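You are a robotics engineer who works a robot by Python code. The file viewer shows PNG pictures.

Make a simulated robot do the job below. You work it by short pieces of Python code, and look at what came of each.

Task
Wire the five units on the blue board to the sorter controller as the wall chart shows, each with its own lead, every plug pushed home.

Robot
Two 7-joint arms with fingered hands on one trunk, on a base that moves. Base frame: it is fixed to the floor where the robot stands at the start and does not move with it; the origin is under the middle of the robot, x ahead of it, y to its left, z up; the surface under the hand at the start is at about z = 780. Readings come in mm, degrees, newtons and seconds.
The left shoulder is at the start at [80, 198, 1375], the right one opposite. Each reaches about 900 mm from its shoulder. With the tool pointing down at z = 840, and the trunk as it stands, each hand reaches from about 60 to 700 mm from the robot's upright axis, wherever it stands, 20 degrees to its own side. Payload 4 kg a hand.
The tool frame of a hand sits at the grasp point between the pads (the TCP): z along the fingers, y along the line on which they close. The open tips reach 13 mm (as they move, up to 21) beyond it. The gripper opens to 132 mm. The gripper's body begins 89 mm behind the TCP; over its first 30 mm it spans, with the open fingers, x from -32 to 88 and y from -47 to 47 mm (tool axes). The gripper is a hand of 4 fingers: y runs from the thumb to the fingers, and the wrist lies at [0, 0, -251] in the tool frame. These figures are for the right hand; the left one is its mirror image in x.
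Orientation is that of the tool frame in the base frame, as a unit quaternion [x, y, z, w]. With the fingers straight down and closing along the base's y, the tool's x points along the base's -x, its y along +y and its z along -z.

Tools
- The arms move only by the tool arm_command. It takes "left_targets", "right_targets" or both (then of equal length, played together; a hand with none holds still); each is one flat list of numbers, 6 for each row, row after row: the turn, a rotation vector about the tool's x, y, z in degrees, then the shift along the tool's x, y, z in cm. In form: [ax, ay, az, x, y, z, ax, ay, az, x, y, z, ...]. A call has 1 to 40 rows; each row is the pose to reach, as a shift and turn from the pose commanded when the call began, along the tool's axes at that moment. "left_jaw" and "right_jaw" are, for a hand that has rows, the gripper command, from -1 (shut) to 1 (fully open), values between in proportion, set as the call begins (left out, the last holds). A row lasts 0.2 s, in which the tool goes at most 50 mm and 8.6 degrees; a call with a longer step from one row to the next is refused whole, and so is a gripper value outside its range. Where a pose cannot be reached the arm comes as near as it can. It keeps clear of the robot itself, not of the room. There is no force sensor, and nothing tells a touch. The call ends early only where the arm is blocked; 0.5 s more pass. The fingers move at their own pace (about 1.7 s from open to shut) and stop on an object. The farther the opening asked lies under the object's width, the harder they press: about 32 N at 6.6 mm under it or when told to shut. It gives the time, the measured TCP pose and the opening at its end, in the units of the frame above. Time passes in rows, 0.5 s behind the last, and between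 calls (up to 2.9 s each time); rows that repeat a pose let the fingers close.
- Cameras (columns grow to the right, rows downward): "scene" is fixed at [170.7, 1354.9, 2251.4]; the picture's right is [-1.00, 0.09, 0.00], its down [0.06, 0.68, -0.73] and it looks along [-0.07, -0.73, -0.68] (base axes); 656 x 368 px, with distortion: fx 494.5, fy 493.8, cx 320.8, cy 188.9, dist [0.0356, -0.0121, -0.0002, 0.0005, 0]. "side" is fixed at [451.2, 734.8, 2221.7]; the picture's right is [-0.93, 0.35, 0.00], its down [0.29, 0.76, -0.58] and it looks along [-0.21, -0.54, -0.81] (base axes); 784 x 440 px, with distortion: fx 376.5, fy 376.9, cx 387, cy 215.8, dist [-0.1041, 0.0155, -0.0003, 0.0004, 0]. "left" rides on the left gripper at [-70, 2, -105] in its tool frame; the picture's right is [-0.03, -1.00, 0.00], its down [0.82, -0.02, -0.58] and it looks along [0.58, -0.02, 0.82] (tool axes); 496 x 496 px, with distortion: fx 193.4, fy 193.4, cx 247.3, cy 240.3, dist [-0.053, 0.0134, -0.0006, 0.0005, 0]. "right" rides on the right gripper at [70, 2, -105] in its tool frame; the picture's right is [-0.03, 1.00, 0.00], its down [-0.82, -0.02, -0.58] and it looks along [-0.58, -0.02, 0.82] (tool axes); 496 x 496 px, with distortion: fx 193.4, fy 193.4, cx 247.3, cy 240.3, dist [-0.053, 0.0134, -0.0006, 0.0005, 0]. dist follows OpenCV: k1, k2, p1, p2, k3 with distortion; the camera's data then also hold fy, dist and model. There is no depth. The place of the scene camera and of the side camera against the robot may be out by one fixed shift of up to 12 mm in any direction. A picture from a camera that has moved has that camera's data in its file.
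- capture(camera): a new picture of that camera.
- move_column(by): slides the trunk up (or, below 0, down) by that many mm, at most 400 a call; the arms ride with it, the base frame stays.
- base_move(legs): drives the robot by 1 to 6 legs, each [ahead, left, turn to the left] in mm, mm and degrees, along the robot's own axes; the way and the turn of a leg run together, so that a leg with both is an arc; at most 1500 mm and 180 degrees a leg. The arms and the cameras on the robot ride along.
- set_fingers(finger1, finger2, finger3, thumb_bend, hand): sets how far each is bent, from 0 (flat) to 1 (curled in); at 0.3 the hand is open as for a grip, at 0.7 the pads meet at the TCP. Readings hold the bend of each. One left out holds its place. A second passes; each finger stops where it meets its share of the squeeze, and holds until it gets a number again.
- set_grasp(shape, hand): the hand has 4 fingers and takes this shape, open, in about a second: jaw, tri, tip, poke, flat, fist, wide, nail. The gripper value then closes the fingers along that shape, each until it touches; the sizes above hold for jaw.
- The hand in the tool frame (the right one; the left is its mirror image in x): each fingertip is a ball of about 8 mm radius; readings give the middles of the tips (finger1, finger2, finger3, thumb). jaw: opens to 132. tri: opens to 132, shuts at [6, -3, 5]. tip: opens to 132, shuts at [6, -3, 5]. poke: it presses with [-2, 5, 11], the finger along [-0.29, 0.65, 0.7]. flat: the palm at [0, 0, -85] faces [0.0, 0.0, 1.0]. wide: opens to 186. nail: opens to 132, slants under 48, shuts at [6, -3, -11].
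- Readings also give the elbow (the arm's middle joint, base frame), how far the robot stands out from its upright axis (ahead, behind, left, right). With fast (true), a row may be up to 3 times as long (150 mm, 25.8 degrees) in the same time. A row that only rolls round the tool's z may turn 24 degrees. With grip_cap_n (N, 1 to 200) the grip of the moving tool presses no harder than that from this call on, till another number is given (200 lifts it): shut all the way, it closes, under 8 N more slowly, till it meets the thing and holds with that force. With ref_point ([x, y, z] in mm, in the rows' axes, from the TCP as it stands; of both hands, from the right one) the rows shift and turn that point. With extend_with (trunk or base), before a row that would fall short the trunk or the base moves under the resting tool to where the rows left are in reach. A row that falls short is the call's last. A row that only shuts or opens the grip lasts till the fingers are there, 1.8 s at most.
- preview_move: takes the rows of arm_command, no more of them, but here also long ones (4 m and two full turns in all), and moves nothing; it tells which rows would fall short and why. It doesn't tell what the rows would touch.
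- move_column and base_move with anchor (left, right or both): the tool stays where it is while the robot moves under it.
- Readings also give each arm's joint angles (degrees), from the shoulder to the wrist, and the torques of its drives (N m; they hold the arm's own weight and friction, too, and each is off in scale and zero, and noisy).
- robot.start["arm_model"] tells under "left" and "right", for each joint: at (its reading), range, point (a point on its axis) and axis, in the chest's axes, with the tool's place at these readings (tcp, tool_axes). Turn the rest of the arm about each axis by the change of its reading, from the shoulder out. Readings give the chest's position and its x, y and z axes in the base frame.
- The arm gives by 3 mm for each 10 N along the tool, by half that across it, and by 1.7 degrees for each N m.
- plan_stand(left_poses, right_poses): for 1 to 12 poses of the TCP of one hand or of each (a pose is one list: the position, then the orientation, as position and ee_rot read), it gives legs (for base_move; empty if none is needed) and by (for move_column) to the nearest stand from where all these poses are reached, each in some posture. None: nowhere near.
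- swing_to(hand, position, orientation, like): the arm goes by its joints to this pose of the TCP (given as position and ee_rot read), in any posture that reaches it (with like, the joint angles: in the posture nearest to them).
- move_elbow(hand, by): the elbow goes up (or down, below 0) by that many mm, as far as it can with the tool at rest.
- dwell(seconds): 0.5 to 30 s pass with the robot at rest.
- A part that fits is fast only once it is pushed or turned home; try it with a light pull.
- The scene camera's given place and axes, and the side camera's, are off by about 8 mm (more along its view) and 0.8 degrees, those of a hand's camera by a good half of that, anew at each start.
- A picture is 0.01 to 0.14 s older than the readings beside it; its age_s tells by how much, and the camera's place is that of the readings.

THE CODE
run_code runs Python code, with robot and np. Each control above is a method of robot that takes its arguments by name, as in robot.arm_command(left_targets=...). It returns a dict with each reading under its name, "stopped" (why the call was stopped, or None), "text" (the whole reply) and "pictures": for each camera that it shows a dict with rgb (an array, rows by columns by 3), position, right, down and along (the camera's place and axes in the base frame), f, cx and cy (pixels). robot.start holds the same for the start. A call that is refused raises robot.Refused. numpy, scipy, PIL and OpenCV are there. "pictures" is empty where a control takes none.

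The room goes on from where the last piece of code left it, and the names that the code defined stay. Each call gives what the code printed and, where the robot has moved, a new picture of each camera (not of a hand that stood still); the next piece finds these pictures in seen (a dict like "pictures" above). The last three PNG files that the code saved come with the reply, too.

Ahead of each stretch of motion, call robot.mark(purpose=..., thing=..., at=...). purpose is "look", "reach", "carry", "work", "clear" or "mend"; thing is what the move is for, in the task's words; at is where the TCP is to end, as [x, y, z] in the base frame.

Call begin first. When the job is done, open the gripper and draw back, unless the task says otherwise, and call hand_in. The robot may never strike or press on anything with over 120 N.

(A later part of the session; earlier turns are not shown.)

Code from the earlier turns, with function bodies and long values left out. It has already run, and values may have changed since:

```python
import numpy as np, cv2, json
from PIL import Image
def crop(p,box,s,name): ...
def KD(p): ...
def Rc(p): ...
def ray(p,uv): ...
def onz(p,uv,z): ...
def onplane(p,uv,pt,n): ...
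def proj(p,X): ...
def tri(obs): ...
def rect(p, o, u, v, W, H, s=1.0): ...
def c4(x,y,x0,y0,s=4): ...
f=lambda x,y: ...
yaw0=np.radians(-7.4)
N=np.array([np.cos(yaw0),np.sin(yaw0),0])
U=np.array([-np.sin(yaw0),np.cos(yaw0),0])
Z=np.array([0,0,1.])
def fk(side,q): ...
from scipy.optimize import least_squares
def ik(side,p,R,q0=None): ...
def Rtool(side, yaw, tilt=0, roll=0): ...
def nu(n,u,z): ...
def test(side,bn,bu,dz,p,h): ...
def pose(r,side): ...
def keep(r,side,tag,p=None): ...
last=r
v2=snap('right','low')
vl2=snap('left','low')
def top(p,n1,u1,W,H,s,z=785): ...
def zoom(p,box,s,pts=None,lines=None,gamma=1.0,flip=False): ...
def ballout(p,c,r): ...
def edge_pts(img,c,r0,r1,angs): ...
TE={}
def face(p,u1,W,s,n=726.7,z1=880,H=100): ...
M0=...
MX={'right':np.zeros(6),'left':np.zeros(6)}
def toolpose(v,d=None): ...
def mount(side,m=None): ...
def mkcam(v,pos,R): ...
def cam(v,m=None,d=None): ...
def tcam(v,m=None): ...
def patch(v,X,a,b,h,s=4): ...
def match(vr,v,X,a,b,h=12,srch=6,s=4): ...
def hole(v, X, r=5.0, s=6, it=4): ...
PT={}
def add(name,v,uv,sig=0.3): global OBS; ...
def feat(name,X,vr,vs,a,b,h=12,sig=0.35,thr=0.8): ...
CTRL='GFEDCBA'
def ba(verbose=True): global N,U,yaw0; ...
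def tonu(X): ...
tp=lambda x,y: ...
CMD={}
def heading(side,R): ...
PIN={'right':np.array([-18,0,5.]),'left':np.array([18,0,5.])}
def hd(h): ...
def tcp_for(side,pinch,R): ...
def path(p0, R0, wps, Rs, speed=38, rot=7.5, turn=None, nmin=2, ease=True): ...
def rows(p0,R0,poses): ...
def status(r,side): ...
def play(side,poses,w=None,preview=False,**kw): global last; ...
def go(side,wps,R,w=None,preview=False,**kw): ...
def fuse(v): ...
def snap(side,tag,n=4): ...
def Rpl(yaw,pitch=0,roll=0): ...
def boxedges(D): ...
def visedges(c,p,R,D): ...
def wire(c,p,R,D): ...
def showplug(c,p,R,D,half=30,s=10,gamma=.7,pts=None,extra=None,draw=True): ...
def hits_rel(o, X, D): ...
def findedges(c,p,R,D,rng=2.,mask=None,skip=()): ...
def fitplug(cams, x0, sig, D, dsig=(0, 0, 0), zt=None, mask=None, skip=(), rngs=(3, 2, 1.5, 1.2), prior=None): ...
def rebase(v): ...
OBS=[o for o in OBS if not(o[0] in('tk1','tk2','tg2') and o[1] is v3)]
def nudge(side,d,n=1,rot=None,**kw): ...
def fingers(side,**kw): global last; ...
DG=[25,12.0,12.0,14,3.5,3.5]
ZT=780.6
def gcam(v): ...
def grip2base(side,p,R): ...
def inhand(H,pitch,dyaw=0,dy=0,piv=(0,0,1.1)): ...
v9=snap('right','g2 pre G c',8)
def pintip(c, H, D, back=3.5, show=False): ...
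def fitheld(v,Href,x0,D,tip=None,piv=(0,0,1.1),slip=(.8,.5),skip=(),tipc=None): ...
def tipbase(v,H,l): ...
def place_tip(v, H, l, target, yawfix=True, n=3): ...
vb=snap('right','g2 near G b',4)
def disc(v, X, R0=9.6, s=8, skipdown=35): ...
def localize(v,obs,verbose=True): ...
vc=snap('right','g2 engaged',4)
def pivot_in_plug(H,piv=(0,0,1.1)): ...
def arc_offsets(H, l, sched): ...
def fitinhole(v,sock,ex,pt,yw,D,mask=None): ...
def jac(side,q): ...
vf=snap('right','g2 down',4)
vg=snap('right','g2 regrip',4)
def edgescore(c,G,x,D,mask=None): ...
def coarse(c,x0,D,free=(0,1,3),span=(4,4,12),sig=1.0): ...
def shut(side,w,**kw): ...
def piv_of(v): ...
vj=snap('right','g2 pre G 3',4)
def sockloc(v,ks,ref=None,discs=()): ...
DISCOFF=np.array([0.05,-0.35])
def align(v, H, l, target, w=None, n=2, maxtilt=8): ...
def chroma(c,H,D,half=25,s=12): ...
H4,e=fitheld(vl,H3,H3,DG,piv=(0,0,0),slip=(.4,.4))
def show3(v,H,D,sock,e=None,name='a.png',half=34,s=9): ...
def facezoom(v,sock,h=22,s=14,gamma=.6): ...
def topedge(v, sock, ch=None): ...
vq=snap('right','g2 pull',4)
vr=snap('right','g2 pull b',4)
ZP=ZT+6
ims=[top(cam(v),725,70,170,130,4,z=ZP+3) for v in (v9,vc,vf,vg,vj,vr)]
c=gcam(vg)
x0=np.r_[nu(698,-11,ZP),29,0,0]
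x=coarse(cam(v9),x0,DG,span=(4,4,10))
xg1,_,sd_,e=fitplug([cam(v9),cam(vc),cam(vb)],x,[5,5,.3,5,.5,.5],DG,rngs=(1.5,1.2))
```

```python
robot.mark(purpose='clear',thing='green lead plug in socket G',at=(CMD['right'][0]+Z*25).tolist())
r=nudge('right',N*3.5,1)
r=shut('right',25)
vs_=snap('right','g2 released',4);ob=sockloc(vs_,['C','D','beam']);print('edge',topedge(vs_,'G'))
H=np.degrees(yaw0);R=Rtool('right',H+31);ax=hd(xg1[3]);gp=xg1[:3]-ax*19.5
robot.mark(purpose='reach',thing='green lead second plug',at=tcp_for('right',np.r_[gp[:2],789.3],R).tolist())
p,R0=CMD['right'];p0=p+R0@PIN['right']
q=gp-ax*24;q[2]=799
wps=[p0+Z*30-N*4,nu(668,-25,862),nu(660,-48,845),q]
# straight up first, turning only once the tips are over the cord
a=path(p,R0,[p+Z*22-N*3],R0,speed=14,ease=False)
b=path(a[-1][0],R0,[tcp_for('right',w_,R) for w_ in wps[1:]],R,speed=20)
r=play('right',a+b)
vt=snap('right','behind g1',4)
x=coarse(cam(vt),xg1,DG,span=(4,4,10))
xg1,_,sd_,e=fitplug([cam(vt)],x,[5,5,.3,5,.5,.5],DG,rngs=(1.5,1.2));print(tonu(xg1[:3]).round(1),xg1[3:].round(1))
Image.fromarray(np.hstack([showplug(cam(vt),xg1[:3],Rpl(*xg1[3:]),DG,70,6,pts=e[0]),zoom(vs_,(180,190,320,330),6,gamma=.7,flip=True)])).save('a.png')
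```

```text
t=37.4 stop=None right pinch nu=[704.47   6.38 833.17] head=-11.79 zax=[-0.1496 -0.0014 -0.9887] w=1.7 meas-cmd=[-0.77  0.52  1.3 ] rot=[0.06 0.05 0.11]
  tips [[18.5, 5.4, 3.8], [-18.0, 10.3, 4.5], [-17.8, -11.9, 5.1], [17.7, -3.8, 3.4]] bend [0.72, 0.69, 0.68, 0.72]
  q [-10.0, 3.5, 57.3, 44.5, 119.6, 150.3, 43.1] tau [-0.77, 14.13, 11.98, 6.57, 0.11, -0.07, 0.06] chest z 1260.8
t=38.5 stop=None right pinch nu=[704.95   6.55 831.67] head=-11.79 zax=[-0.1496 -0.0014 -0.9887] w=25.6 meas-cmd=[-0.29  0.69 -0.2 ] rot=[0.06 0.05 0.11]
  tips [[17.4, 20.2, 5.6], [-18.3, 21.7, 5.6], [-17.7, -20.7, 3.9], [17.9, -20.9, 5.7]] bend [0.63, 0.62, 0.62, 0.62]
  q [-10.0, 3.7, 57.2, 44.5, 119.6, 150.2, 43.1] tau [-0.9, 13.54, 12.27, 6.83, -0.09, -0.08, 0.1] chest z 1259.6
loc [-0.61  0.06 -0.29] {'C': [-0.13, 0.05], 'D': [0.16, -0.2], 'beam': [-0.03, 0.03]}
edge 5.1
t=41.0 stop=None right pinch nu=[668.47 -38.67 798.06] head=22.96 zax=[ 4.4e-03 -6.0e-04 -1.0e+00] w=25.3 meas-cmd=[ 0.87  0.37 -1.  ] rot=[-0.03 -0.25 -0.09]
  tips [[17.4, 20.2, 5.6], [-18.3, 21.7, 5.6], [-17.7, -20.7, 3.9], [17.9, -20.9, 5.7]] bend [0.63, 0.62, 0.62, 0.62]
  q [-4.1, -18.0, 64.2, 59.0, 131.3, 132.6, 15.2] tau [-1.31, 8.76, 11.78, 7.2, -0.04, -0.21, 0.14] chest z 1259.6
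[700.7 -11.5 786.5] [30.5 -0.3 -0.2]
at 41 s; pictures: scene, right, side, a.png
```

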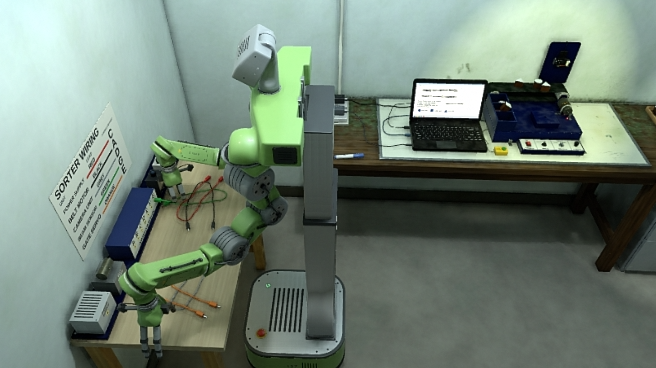

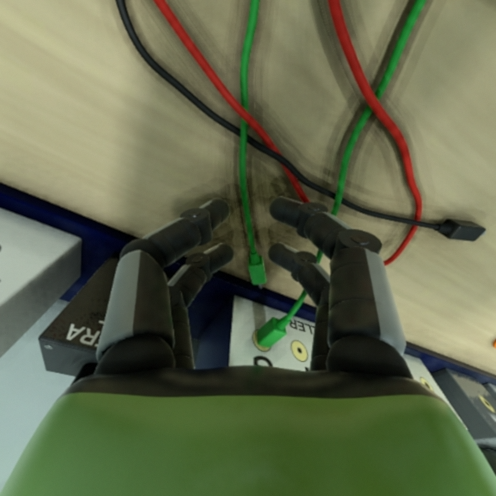

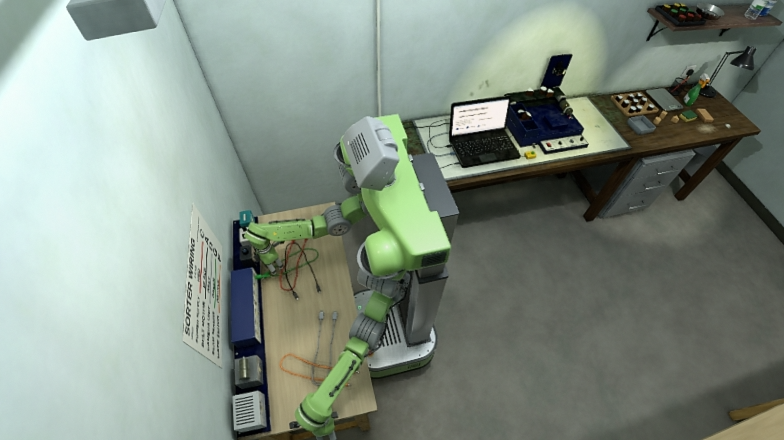

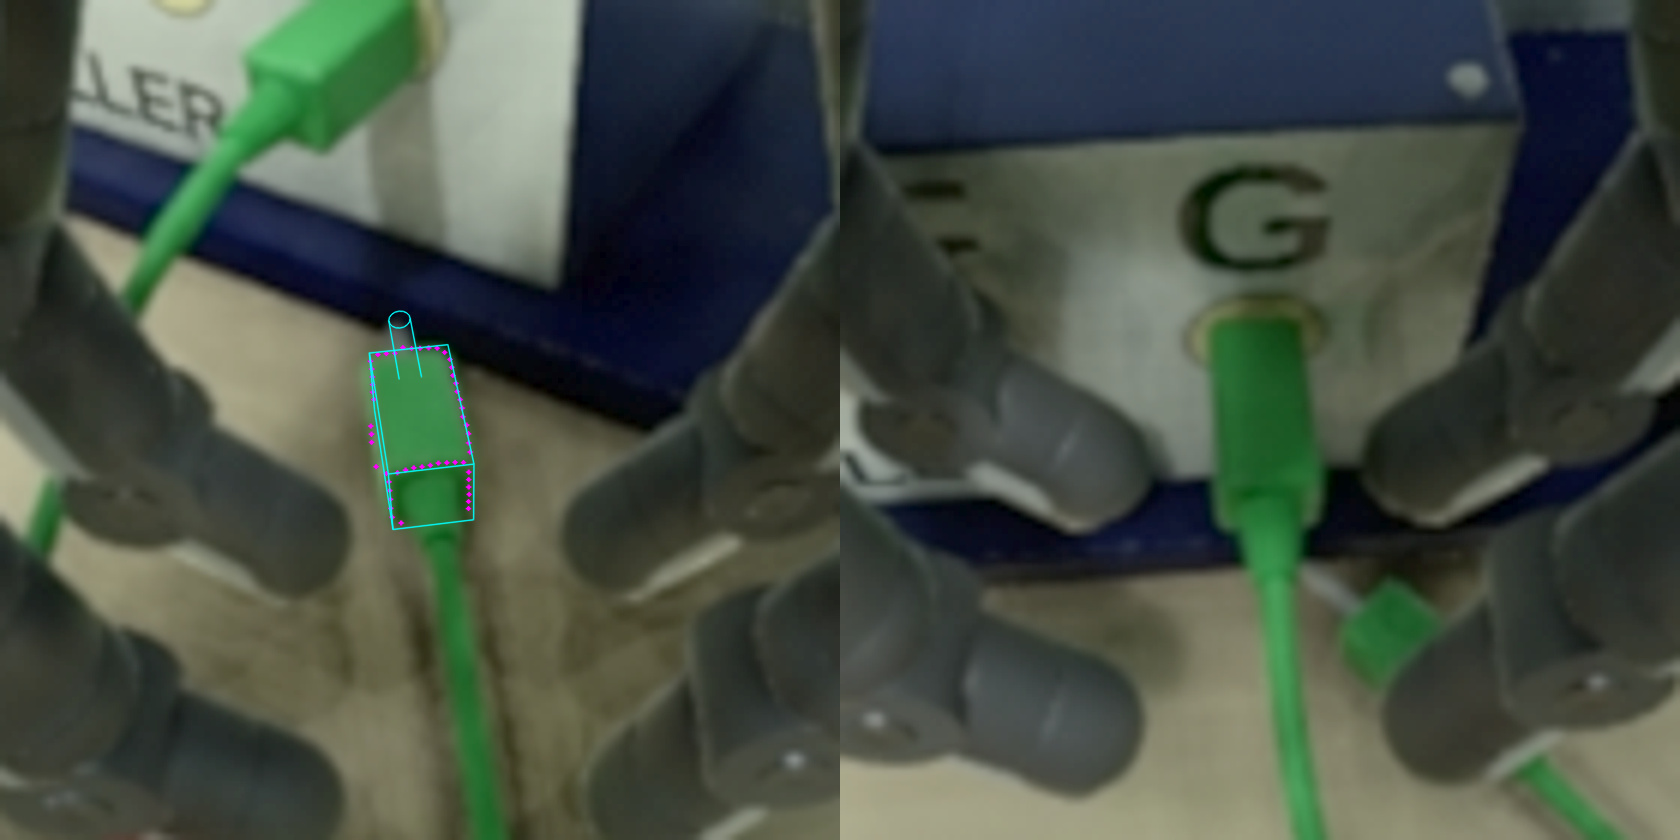

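```python
ZG=789.6
def final_grasp(v,xp,back=19.5,dh=0,w=3.5,D=DG,zg=None,keepR=False):
    side=v['side'];pm,Rm=toolpose(v)
    # keep the command chain; take out half of the last seen error
    pc,Rc_=CMD[side];CMD[side]=((pm+pc)/2,Rc_)
    R=Rtool(side,xp[3]+dh);g=xp[:3]-hd(xp[3])*back;g[2]=ZG if zg is None else zg
    p0=grip2base(side,*CMD[side])[0];mid=g.copy();mid[2]=(g[2]+p0[2])/2+1
    go(side,[mid,g],R,speed=14)
    vo=snap(side,'open at plug',4);pz=grip2base(side,*toolpose(vo))[0][2]
    x=coarse(gcam(vo),[back*np.cos(np.radians(dh)),-back*np.sin(np.radians(dh)),ZT+D[2]/2-pz,-dh,0,0],D,span=(3,3,6))
    H0,_,sd_,e0=fitplug([gcam(vo)],x,[5,4,.3,6,.5,.5],D,rngs=(1.5,1.2));print('open: pinch z %.2f'%pz,H0.round(2))
    return vo,H0,e0[0]
vo1,H0,e0=final_grasp(vt,xg1,dh=-7)
Image.fromarray(showplug(gcam(vo1),H0[:3],Rpl(*H0[3:]),DG,70,6,pts=e0)).save('a.png')
```

```text
t=42.0 stop=None right pinch nu=[685.59 -22.97 790.56] head=23.43 zax=[-8.0e-04  8.2e-03 -1.0e+00] w=25.1 meas-cmd=[0.15 0.63 0.9 ] rot=[ 0.47  0.05 -0.08]
  tips [[17.4, 20.2, 5.6], [-17.7, 20.6, 4.7], [-17.7, -20.7, 3.9], [17.9, -20.9, 5.7]] bend [0.63, 0.63, 0.62, 0.62]
  q [-5.6, -12.4, 60.0, 56.0, 133.4, 130.2, 18.0] tau [-0.99, 10.0, 11.94, 7.0, 0.04, -0.22, 0.17] chest z 1259.7
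open: pinch z 790.44 [20.27  1.19 -3.86  6.92  0.05 -0.11]
at 42 s; pictures: scene, right, side, a.png
```

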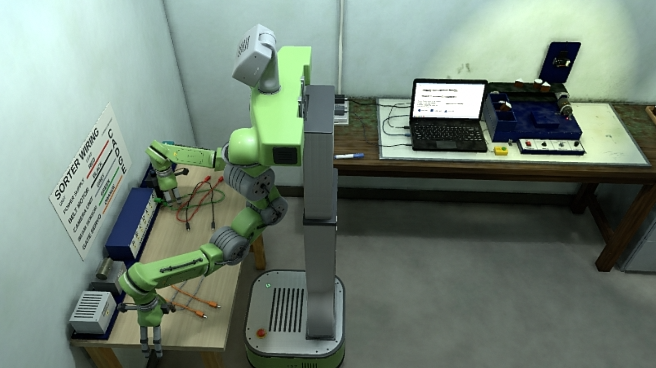

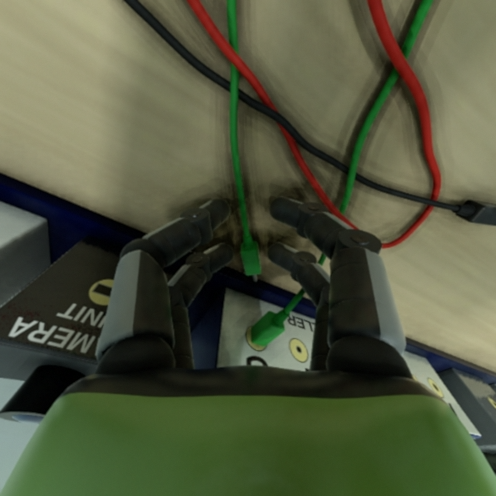

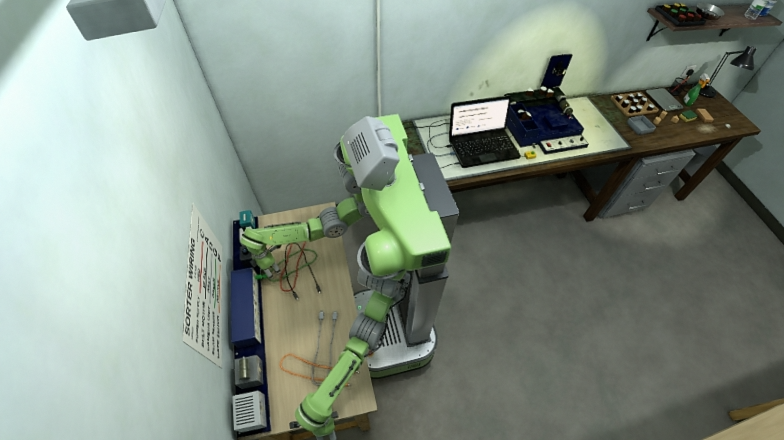

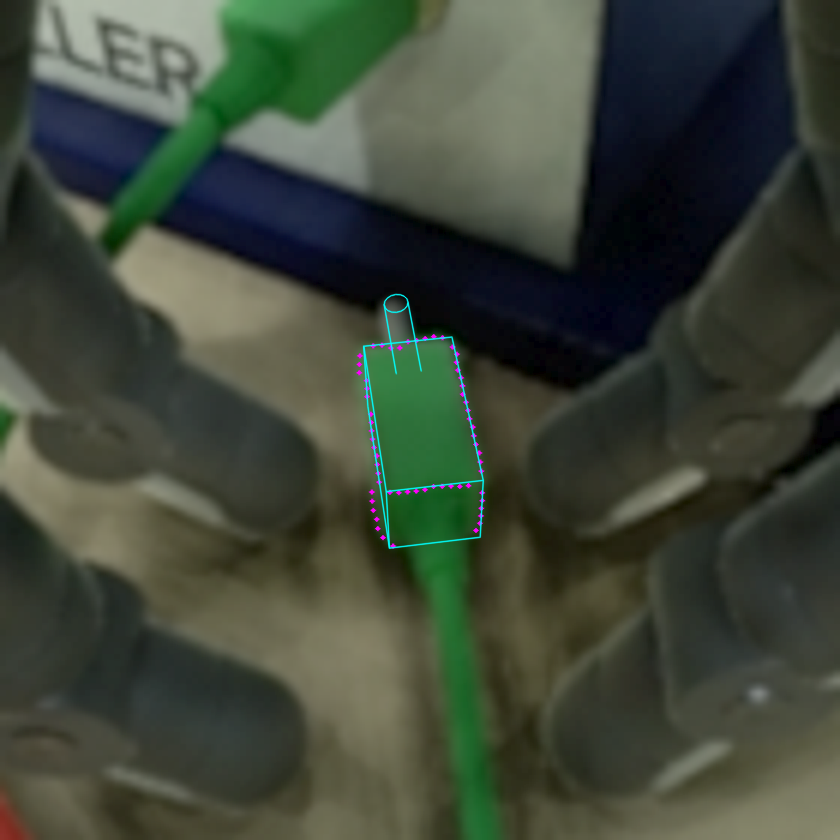

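```python
r=nudge('right',-Z*1.2-U*.6,rot=[0,0,3])
r=shut('right',3.5)
vc1=snap('right','g1 closed',4);pz=grip2base('right',*toolpose(vc1))[0][2];print(pz)
x=coarse(gcam(vc1),[20,1,ZT+6-pz,2,0,0],DG,span=(2,2,5))
Hc,_,sd_,e1=fitplug([gcam(vc1)],x,[5,4,.3,6,.5,.5],DG,rngs=(1.2,1.2));print('closed',Hc.round(2))
def carry_to(side,sock,Hc,D,wps,gap=10,turn=None,speed=24,tilt=0):
    R=Rtool(side,np.degrees(yaw0),tilt);Rg=R@Rtool(side,0).T
    tg=PT[sock]-N*gap-Rg@np.array([Hc[0]+D[3],0,Hc[2]])
    robot.mark(purpose='carry',thing=THING,at=tcp_for(side,tg,R).tolist())
    return go(side,list(wps(tg))+[tg],R,speed=speed,turn=turn)
THING='green lead plug to the beam sensor'
p0=grip2base('right',*CMD['right'])[0]
r=carry_to('right','beam',Hc,DG,lambda tg:[p0-hd(30)*16+Z*16,nu(672,-110,808),nu(678,-190,815)])
v=snap('right','g1 pre',4)
Image.fromarray(np.hstack([showplug(gcam(vc1),Hc[:3],Rpl(*Hc[3:]),DG,50,8,pts=e1[0]),showplug(gcam(v),Hc[:3],Rpl(*Hc[3:]),DG,50,8,draw=False)])).save('a.png')
```

```text
t=42.7 stop=None right pinch nu=[685.69 -22.93 789.24] head=26.49 zax=[ 1.9e-03  7.0e-04 -1.0e+00] w=24.7 meas-cmd=[0.24 1.29 0.8 ] rot=[ 0.04 -0.11 -0.02]
  tips [[17.4, 20.2, 5.6], [-17.7, 20.6, 4.7], [-18.7, -20.3, 4.8], [17.9, -20.9, 5.7]] bend [0.62, 0.63, 0.62, 0.62]
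  q [-5.6, -12.4, 60.3, 55.6, 133.3, 129.7, 15.0] tau [-0.73, 9.04, 11.23, 6.15, -0.04, -0.06, 0.08] chest z 1259.7
t=44.0 stop=None right pinch nu=[685.36 -23.64 789.84] head=26.60 zax=[ 0.0011  0.0026 -1.    ] w=6.6 meas-cmd=[-0.06  0.55  1.4 ] rot=[ 0.15 -0.07  0.09]
  tips [[18.3, 6.5, 3.8], [-17.8, 11.6, 4.2], [-18.4, -11.2, 5.4], [18.4, -6.9, 3.5]] bend [0.71, 0.68, 0.69, 0.69]
  q [-5.6, -12.5, 60.2, 55.6, 133.4, 129.7, 15.0] tau [-0.9, 10.06, 11.48, 6.79, -0.42, -0.47, 0.19] chest z 1259.9
789.5385430217482
closed [21.86  0.24 -2.94  1.27 -0.04 -0.03]
t=46.7 stop=None right pinch nu=[ 679.89 -195.4   831.36] head=-8.02 zax=[-0.0024  0.0058 -1.    ] w=4.6 meas-cmd=[-0.45 -0.45  0.15] rot=[ 0.33  0.14 -0.07]
  tips [[17.8, 7.6, 3.4], [-17.8, 12.6, 5.9], [-18.2, -12.5, 4.5], [17.4, -7.3, 3.8]] bend [0.71, 0.67, 0.68, 0.69]
  q [16.6, -11.3, 64.4, 55.6, 126.5, 139.7, 20.6] tau [-0.62, 10.59, 12.66, 7.27, -0.19, -0.26, 0.04] chest z 1260.5
at 47 s; pictures: scene, right, side, a.png
```

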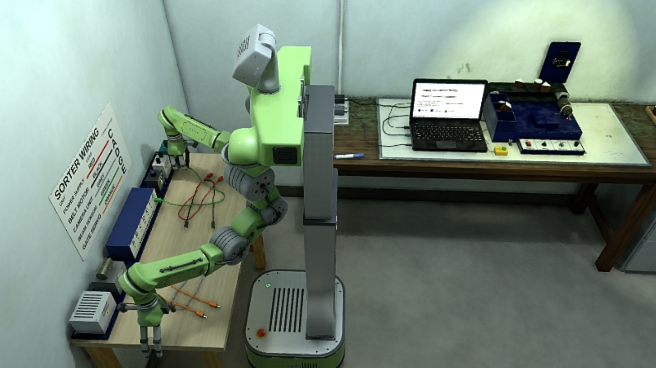

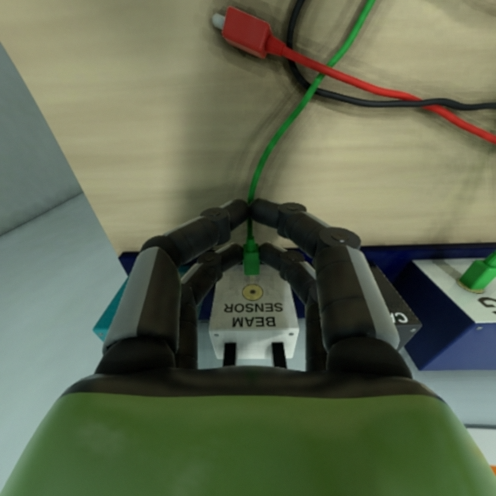

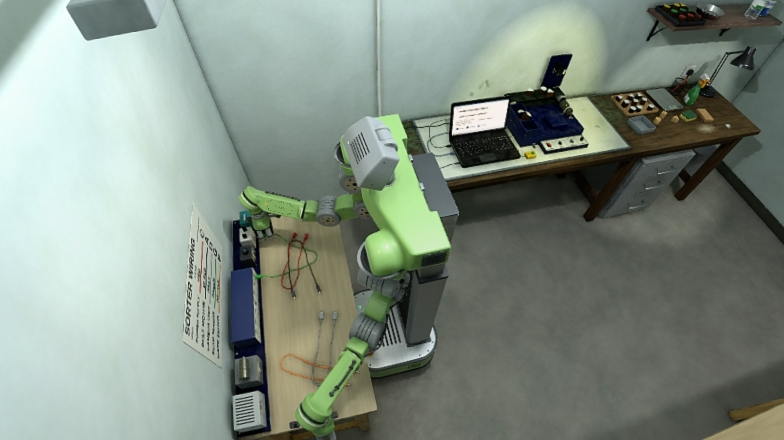

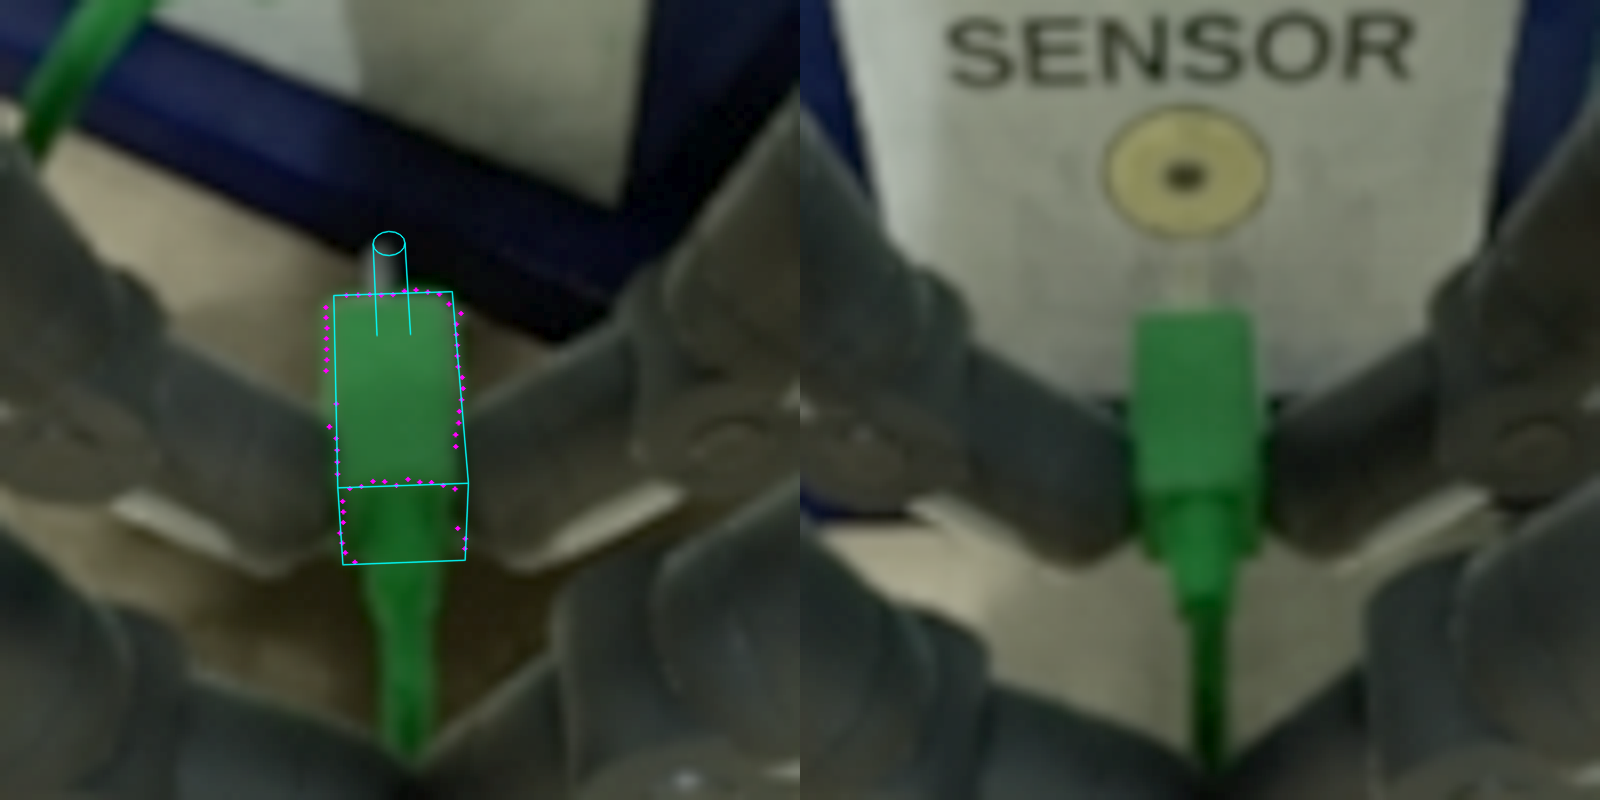

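```python
vb1=v
for w_ in (vb,vj,vs_):
    for k in ['C','D','beam']: add(k,w_,hole(w_,PT[k],r=8 if k=='D' else 5),.3)
add('G',vj,hole(vj,PT['G']),.3)
add('beam',vb1,hole(vb1,PT['beam']),.25)
for w_ in (vg,vf):
    for k in ['B','C','F','G','cam']+(['E'] if w_ is vg else []):
        if w_ is vf and k=='G': continue
        add(k,w_,hole(w_,PT[k],r=8 if k=='cam' else 5),.3)
add('F',vt,hole(vt,PT['F']),.3)
# pose readings are noisier than first assumed
import inspect
_ls=least_squares
def ba2(verbose=True,drop=('t','x')):
    global N,U,yaw0
    OB=[o for o in OBS]
    vs=[];[vs.append(o[1]) for o in OB if not any(o[1] is w for w in vs)]
    names=sorted({o[0] for o in OB});ni={n:i for i,n in enumerate(names)}
    byv=[[o for o in OB if o[1] is v] for v in vs]
    x0=np.r_[MX['right'],MX['left'],8.,yaw0,np.concatenate([v.get('d',np.zeros(6)) for v in vs]),np.concatenate([PT[n] for n in names])]
    X00=np.array([PT[n] for n in names]);k0=14
    def un(x): return {'right':x[:6],'left':x[6:12]},x[12],x[13],x[k0:k0+6*len(vs)].reshape(-1,6),x[k0+6*len(vs):].reshape(-1,3)
    TR={s:[(t,(ray(tcam(v,np.zeros(6)),E)@M0[s][1])) for t,E in TE[s]] for s,v in [('right',v2),('left',vl2)]}
    pre=[([ni[q[0]] for q in ob],np.array([q[2] for q in ob]),np.array([q[3] for q in ob])[:,None]) for ob in byv]
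    def res(x,det=False):
        m,rad,yw,d,X=un(x);o=[];info=[]
        for v,ob,dd,(ii,uv,sg) in zip(vs,byv,d,pre):
            e=proj(cam(v,m[v['side']],dd),X[ii])-uv
            if det: info.append((v['tag'],{q[0]:ee.round(2).tolist() for q,ee in zip(ob,e) if np.abs(ee).max()>2*q[3]},float(np.sqrt((e**2).mean()).round(2)),tonu(dd[:3]).round(1).tolist()))
            e=e/sg;o.append((e/(1+(e/3)**2)**.25).ravel());o.append(dd/[.45,.45,.45,.07,.07,.07])
        for s in ('right','left'):
            t0,Rm=mount(s,m[s]);o.append(m[s]/[4,4,4,.45,.45,.45])
            for t,E in TR[s]:
                w=t-t0;dd=E@Rm.T;o.append((np.linalg.norm(w-(dd@w)[:,None]*dd,axis=1)-rad)/1.0)
        o.append([(rad-8)/.3]);o.append(((X-X00)/200).ravel())
        Uu=np.array([-np.sin(yw),np.cos(yw),0]);Nn=np.array([np.cos(yw),np.sin(yw),0])
        for i,k in enumerate(CTRL[1:],1):
            if k in ni: o.append((X[ni[k]]-X[ni['G']]-40*i*Uu)/.15)
        for k in ('cam','beam','servo','belt','pw'):
            if k in ni: dX=X[ni[k]]-X[ni['G']];o.append([dX@Nn/2.,dX[2]/1.])
        return info if det else np.concatenate(o)
    s=least_squares(res,x0,x_scale=np.r_[np.ones(13),.01,np.ones(len(x0)-14)],max_nfev=12)
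    m,rad,yw,d,X=un(s.x)
    sm,_,sy,_,sX=un(np.sqrt(np.diag(np.linalg.inv(s.jac.T@s.jac))))
    for k in m: MX[k]=m[k].copy()
    for v,dd in zip(vs,d): v['d']=dd.copy()
    for n in names: PT[n]=X[ni[n]].copy()
    yaw0=yw;N=np.array([np.cos(yw),np.sin(yw),0]);U=np.array([-np.sin(yw),np.cos(yw),0])
    if verbose:
        for k in m: print(k,'mount',mount(k)[0].round(2),m[k][3:].round(2),'sd',sm[k].round(2))
        print('yaw',np.degrees(yw).round(2),np.degrees(sy).round(2))
        for i in res(s.x,True): print(i)
        for n in names:
            if n[0] not in '_tx': print(n,tonu(PT[n]).round(1),sX[ni[n]].round(2))
np.set_printoptions(suppress=True,linewidth=160)
ba2()
x=coarse(gcam(vb1),Hc,DG,free=(1,3,4),span=(2,4,10))
Hb,e=fitheld(vb1,Hc,inhand(Hc,-3,0,-.3,piv=(0,0,0)),DG,piv=(0,0,0),slip=(.6,.6))
print('tip-sock',tonu(tipbase(vb1,Hb,13.3)-PT['beam']).round(2),disc(vb1,PT['beam']))
show3(vb1,Hb,DG,'beam',e)
```

```text
right mount [  74.53    0.91 -108.75] [0.5  0.06 0.1 ] sd [0.36 0.29 0.58 0.07 0.08 0.09]
left mount [ -68.81    0.29 -106.33] [ 0.16 -0.29  0.2 ] sd [0.8  1.14 0.77 0.35 0.38 0.21]
yaw -7.77 0.14
('start', {}, 0.19, [0.0, 0.0, -0.0])
('base', {}, 0.23, [-0.3, 0.2, 0.2])
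('low', {'xa': [-0.47, -1.42], 'xb': [1.05, 1.13]}, 0.32, [0.1, 0.1, 0.5])
('over g2', {}, 0.18, [1.0, -0.0, -0.7])
('at g2', {}, 0.19, [-0.5, -0.2, 0.1])
('g2 pre G', {}, 0.05, [0.0, 0.2, 0.1])
('g2 near G b', {}, 0.2, [-0.5, -0.0, -0.7])
('g2 pre G 3', {}, 0.08, [-0.0, -0.0, 0.4])
('g2 released', {}, 0.09, [-0.4, 0.0, -0.1])
('g1 pre', {}, 0.02, [0.0, 0.1, 0.0])
('g2 regrip', {'C': [-4.99, -9.16]}, 3.01, [-0.1, -0.0, -0.8])
('g2 down', {}, 0.12, [0.2, -0.4, 0.6])
('behind g1', {}, 0.19, [0.4, -0.0, 0.5])
B [724.9 202.8 829.4] [0.51 0.37 0.64]
C [724.9 162.8 829.4] [0.46 0.36 0.64]
D [724.9 122.8 829.4] [0.43 0.35 0.64]
E [724.9  82.7 829.3] [0.42 0.35 0.64]
F [724.8  42.8 829.3] [0.42 0.33 0.64]
G [724.9   2.8 829.3] [0.43 0.32 0.63]
beam [ 725.9 -197.2  828.8] [0.54 0.52 0.71]
cam [ 725.4 -101.5  828.9] [0.64 0.53 0.7 ]
servo [ 724.7 -289.9  829.3] [1.34 1.87 1.07]
held [21.01  0.22 -5.29 -0.72 -5.4  -0.64] pivot in plug [-21.41  -0.52   3.28] was [-21.86   0.25   2.92] sd [0.4  0.24 0.4  1.18 0.65 1.58]
tip-sock [-12.03  -0.81  -4.09] (array([252.12828886, 291.60525888]), np.float64(9.578930710902524), 36)
at 47 s; pictures: a.png
```

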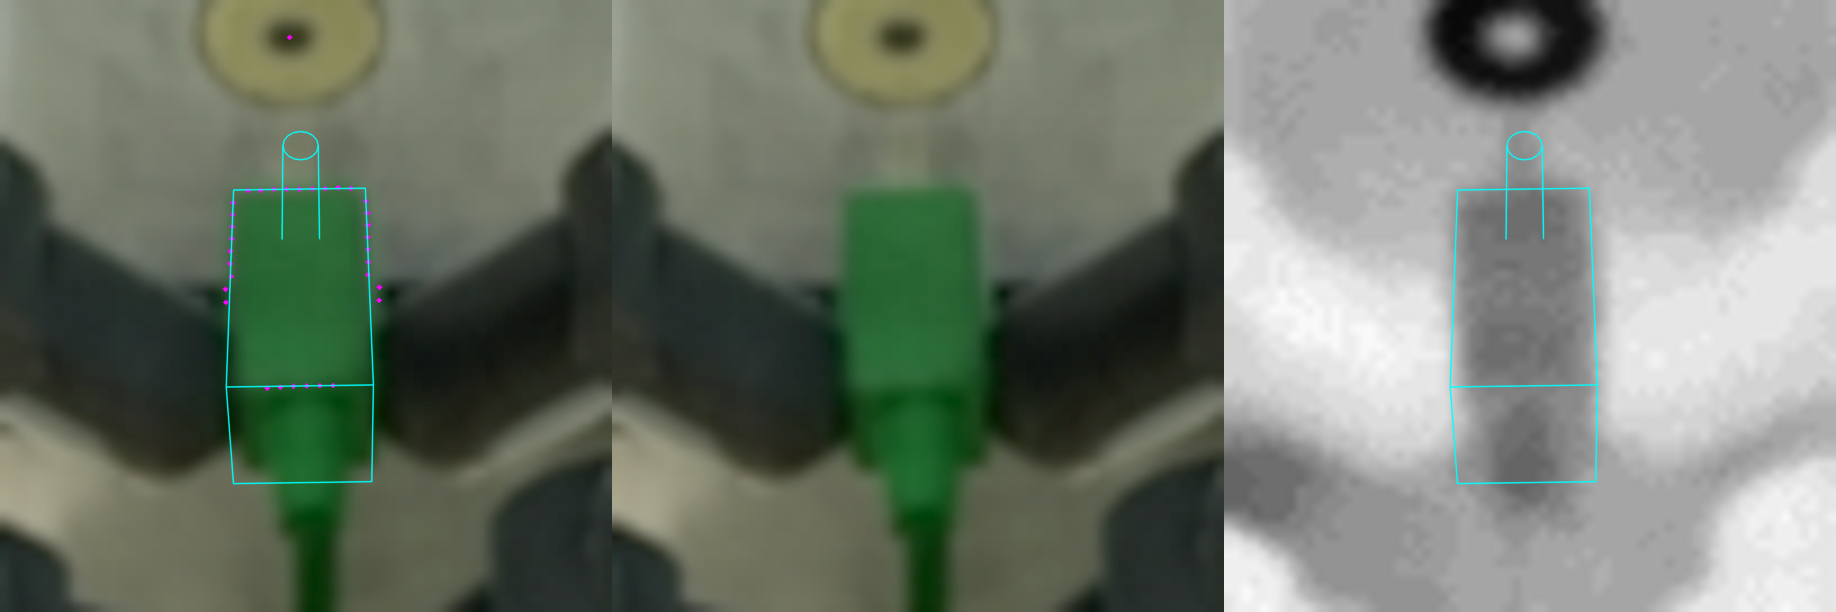

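```python
OBS=[o for o in OBS if not(o[0]=='C' and o[1] is vg)]
def dloc(v,sock,others=()):
    ob={k:hole(v,PT[k],r=8 if k in('D','cam') else 5) for k in others}
    uv,rad,n=disc(v,PT[sock]);ob[sock]=uv+DISCOFF;localize(v,ob);print('disc r %.2f n %d'%(rad,n))
r=align(vb1,Hb,13.3,PT['beam']-N*4.5,n=3)
v=snap('right','g1 near',4);dloc(v,'beam')
Hb2,e=fitheld(v,Hb,Hb,DG,piv=(0,0,0),slip=(.4,.4))
print('tip-sock',tonu(tipbase(v,Hb2,13.3)-PT['beam']).round(2),'seen-cmd',tonu(toolpose(v)[0]-CMD['right'][0]).round(2))
show3(v,Hb2,DG,'beam',e)
```

```text
plug yaw -1.0 pitch -5.4 -> tilt by 5.4
t=47.9 stop=None right pinch nu=[ 686.12 -197.12  831.21] head=-7.02 zax=[ 0.0935  0.009  -0.9956] w=3.3 meas-cmd=[-0.6   0.55 -0.83] rot=[0.26 0.04 0.07]
  tips [[18.3, 7.8, 3.7], [-17.8, 12.6, 5.9], [-18.1, -12.9, 6.0], [18.5, -8.5, 5.2]] bend [0.7, 0.67, 0.67, 0.69]
  q [17.3, -15.3, 64.6, 60.4, 133.9, 131.9, 24.9] tau [-0.87, 10.58, 12.15, 6.71, -0.15, -0.23, 0.08] chest z 1260.5
loc [-0.36  0.46 -0.51] {'beam': [0.09, -0.13]}
disc r 9.51 n 36
held [20.7   0.09 -6.08  1.38 -7.48 -0.81] pivot in plug [-21.31   0.37   3.34] was [-21.41  -0.52   3.28] sd [0.29 0.24 0.34 1.14 0.94 1.82]
tip-sock [-5.58  1.83 -1.68] seen-cmd [-0.84  1.43 -0.45]
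at 48 s; pictures: scene, right, side, a.png
```

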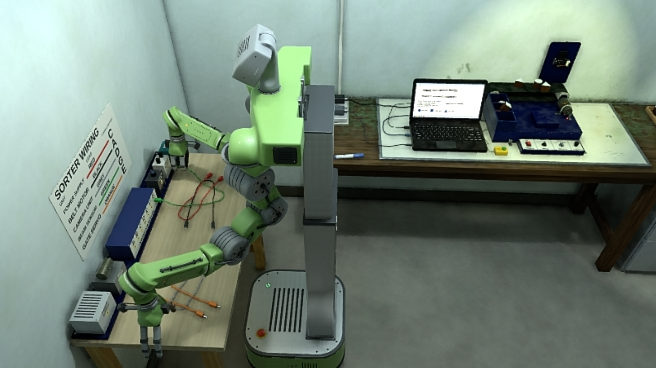

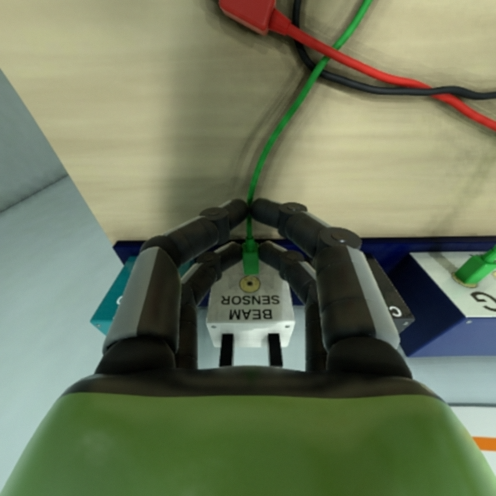

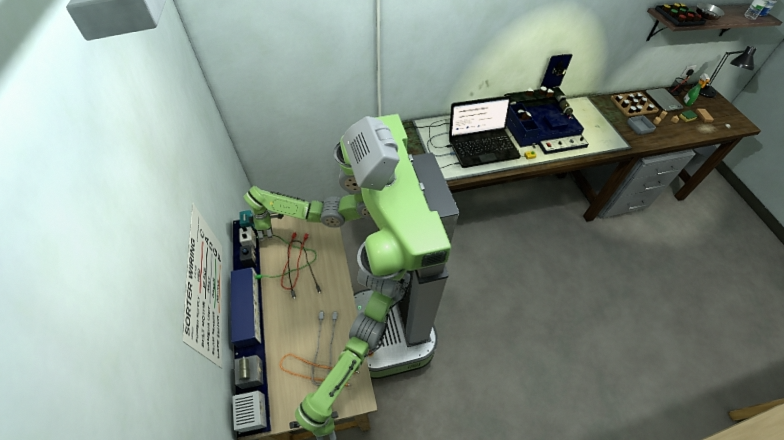

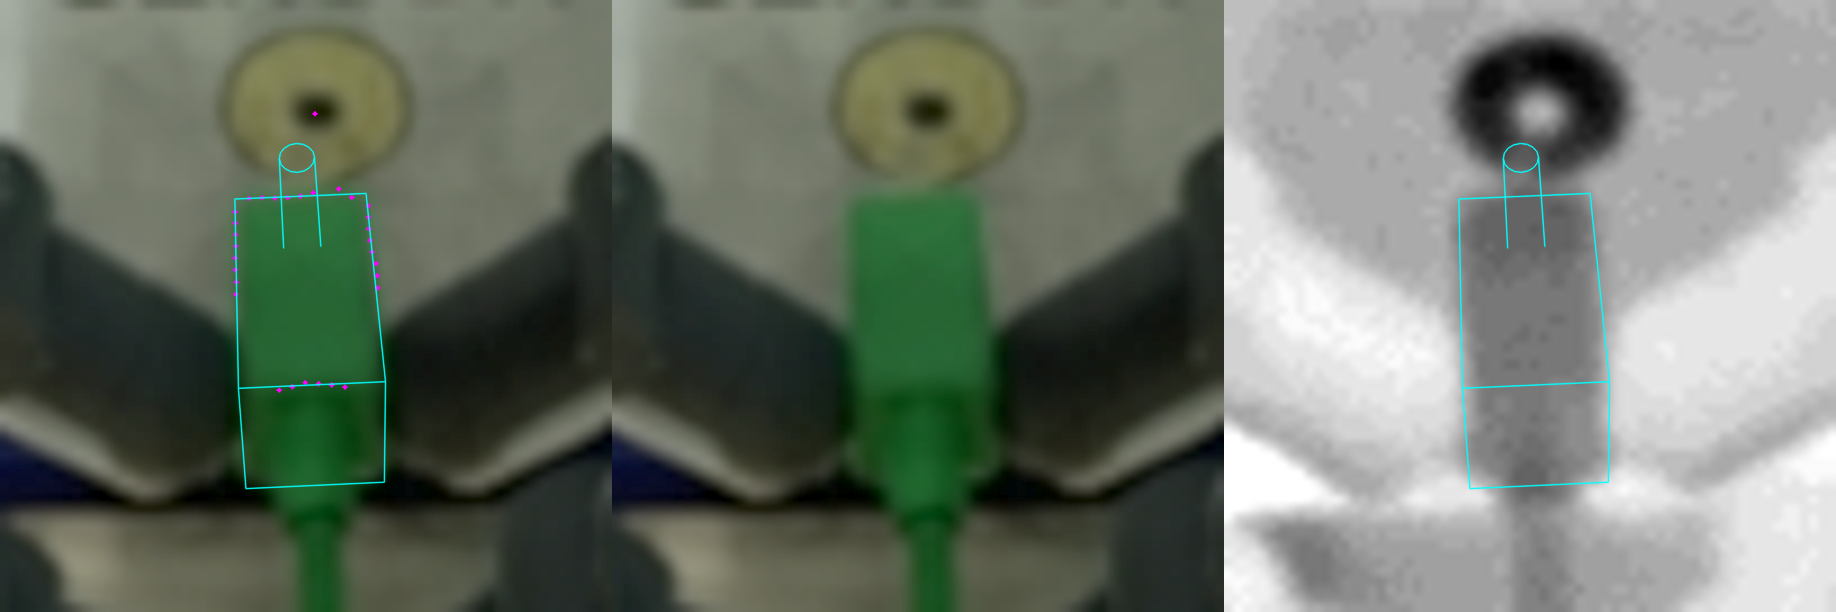

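```python
def creep_to(v,H,l,target):
    side=v['side'];d=target-tipbase(v,H,l);CMD[side]=toolpose(v);return nudge(side,d,1)
robot.mark(purpose='work',thing='green lead plug into the beam sensor',at=(PT['beam']-N*39+Z*7).tolist())
r=creep_to(v,Hb2,13.3,PT['beam']-N*2.8)
v=snap('right','g1 mouth',4);dloc(v,'beam')
Hb3,e=fitheld(v,Hb2,Hb2,DG,piv=(0,0,0),slip=(.4,.4))
print('tip-sock',tonu(tipbase(v,Hb3,13.3)-PT['beam']).round(2),'rigid',tonu(tipbase(v,Hb2,13.3)-PT['beam']).round(2),'seen-cmd',tonu(toolpose(v)[0]-CMD['right'][0]).round(2))
show3(v,Hb3,DG,'beam',e)
```

```text
t=48.7 stop=None right pinch nu=[ 689.54 -199.32  833.67] head=-7.14 zax=[ 0.0915  0.0087 -0.9958] w=2.6 meas-cmd=[ 0.88 -1.21  0.45] rot=[ 0.02  0.22 -0.06]
  tips [[18.5, 8.3, 4.9], [-17.8, 12.6, 5.9], [-18.1, -12.9, 6.0], [18.5, -8.5, 5.2]] bend [0.7, 0.67, 0.67, 0.69]
  q [17.4, -14.5, 64.6, 59.7, 133.7, 132.1, 24.6] tau [-1.09, 9.75, 12.41, 7.37, -0.09, -0.25, 0.11] chest z 1260.5
loc [-0.44  0.58 -0.59] {'beam': [0.11, -0.15]}
disc r 9.48 n 36
held [20.79  0.01 -5.52  2.17 -5.74 -1.12] pivot in plug [-21.22   0.72   3.43] was [-21.31   0.37   3.34] sd [0.28 0.25 0.34 1.07 0.94 1.8 ]
tip-sock [-2.36 -0.34  0.65] rigid [-2.4  -0.44 -0.31] seen-cmd [ 0.42 -0.43 -0.22]
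at 49 s; pictures: scene, side, a.png
```

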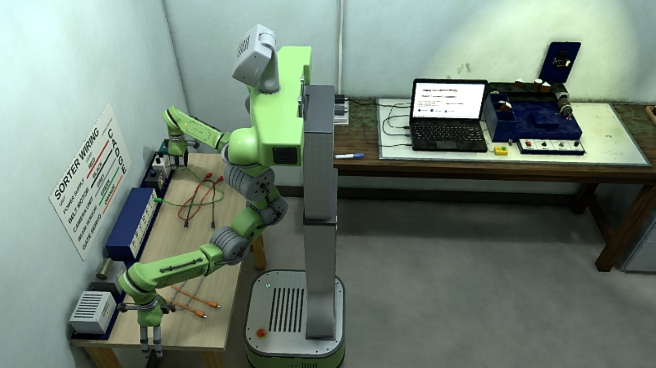

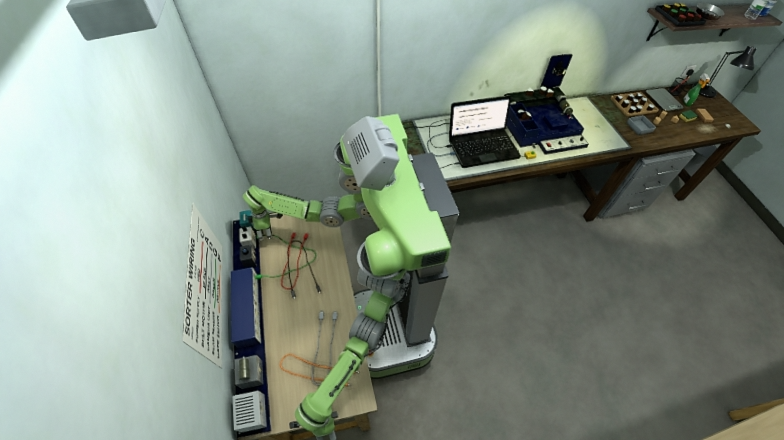

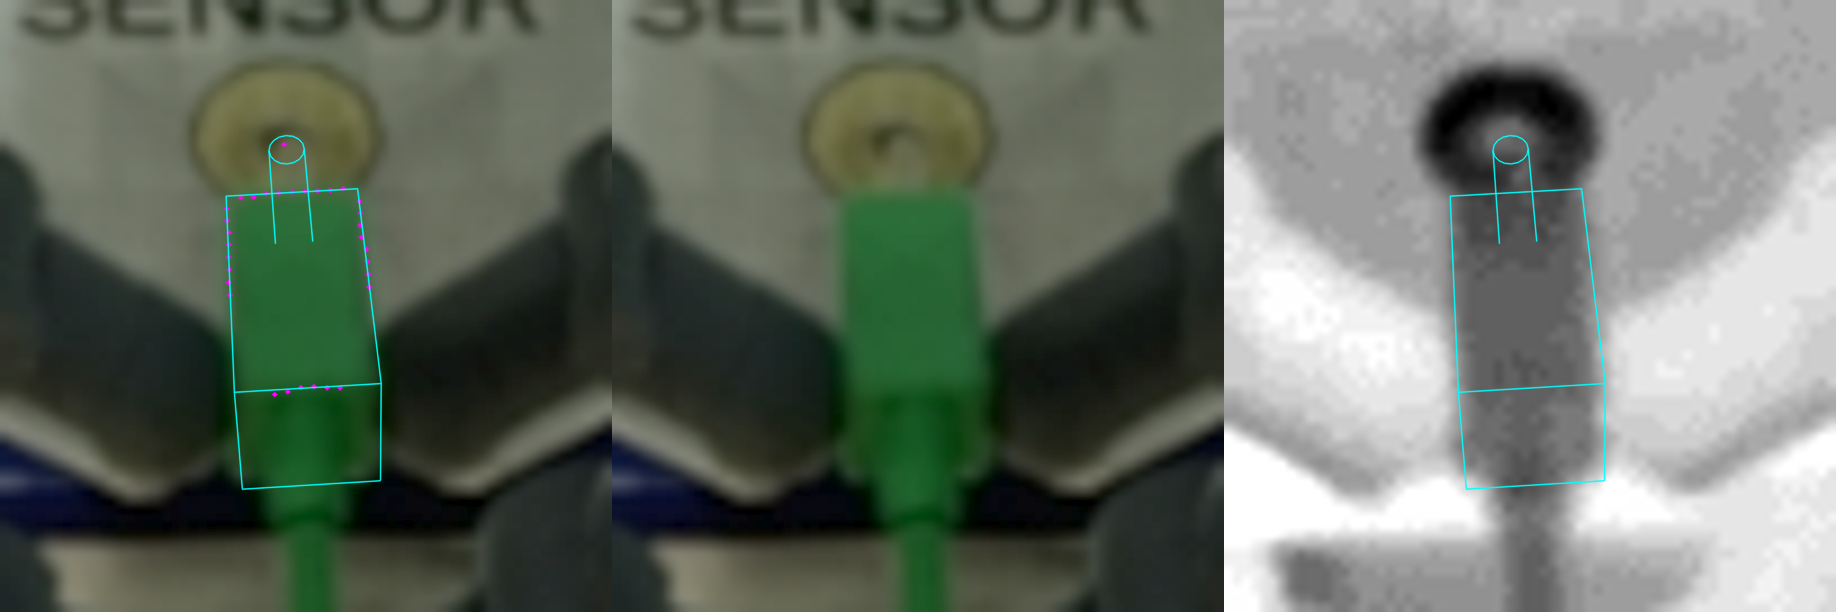

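```python
def force(side,r,r0):
    J=jac(side,r[side+'_joint angles'])[:6];w=1/np.array([.4,.5,.4,.3,.12,.12])
    dt=(np.array(r[side+'_joint torques'])-r0[side+'_joint torques'])[:6]
    return np.linalg.lstsq(J*w[:,None],dt*w,rcond=None)[0].round(1)
def push(side,steps,lat=0*N,w=None):
    p,R=CMD[side];return play(side,[(p+lat+N*k,R) for k in steps],w=w)
def check(v,H,D,sock,tag,others=(),slip=2):
    v=snap(v['side'],tag,4);dloc(v,sock,others)
    H2,e=fitheld(v,H,H,D,piv=(0,0,0),slip=(slip,.4))
    print(tag,'face-sock',tonu(tipbase(v,H2,0)-PT[sock]).round(2),'rigid',tonu(tipbase(v,H,0)-PT[sock]).round(2),'seen-cmd',tonu(toolpose(v)[0]-CMD[v['side']][0]).round(2),'F',force(v['side'],last,R0_),'edge',round(topedge(v,sock),1))
    return v,H2,e
R0_=last;CMD['right']=toolpose(v)
r=push('right',(1.5,4.5,8.5),U*.5-Z*.2)
v,Hb4,e=check(v,Hb3,DG,'beam','in')
show3(v,Hb3,DG,'beam',e)
fs=(tipbase(v,Hb4,0)-PT['beam'])@N
if fs>-9.3 and abs(Hb4[4]-Hb3[4])<5:
    r=push('right',(4,-fs+1,-fs+5,-fs+8),w=0)
    v,Hb5,e=check(v,Hb4,DG,'beam','home');show3(v,Hb4,DG,'beam',e,'b.png')
    Image.fromarray(facezoom(v,'beam')).save('c.png')
```

```text
t=49.8 stop=None right pinch nu=[ 697.1  -197.78  833.47] head=-7.14 zax=[ 0.0915  0.0087 -0.9958] w=4.5 meas-cmd=[-0.48  0.25  0.67] rot=[ 0.12  0.12 -0.06]
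  tips [[17.5, 9.2, 4.9], [-17.6, 11.5, 6.4], [-17.9, -10.9, 6.1], [18.3, -9.4, 5.0]] bend [0.69, 0.68, 0.68, 0.69]
  q [17.0, -12.1, 63.3, 58.2, 134.0, 131.5, 25.4] tau [-1.01, 10.64, 12.85, 7.39, -0.01, -0.33, 0.07] chest z 1260.5
loc [-0.23 -0.09 -0.28] {'beam': [-0.02, -0.08]}
disc r 9.61 n 36
held [20.82  0.1  -3.11  3.68  0.84 -1.14] pivot in plug [-20.74   1.17   3.43] was [-21.22   0.72   3.43] sd [0.74 0.4  1.   1.78 2.77 1.98]
in face-sock [-7.93 -0.58  3.28] rigid [-7.73 -0.65  0.86] seen-cmd [-0.59 -0.14  0.32] F [ 1.  -0.   0.2] edge -5.9
at 50 s; pictures: scene, right, side, a.png
```

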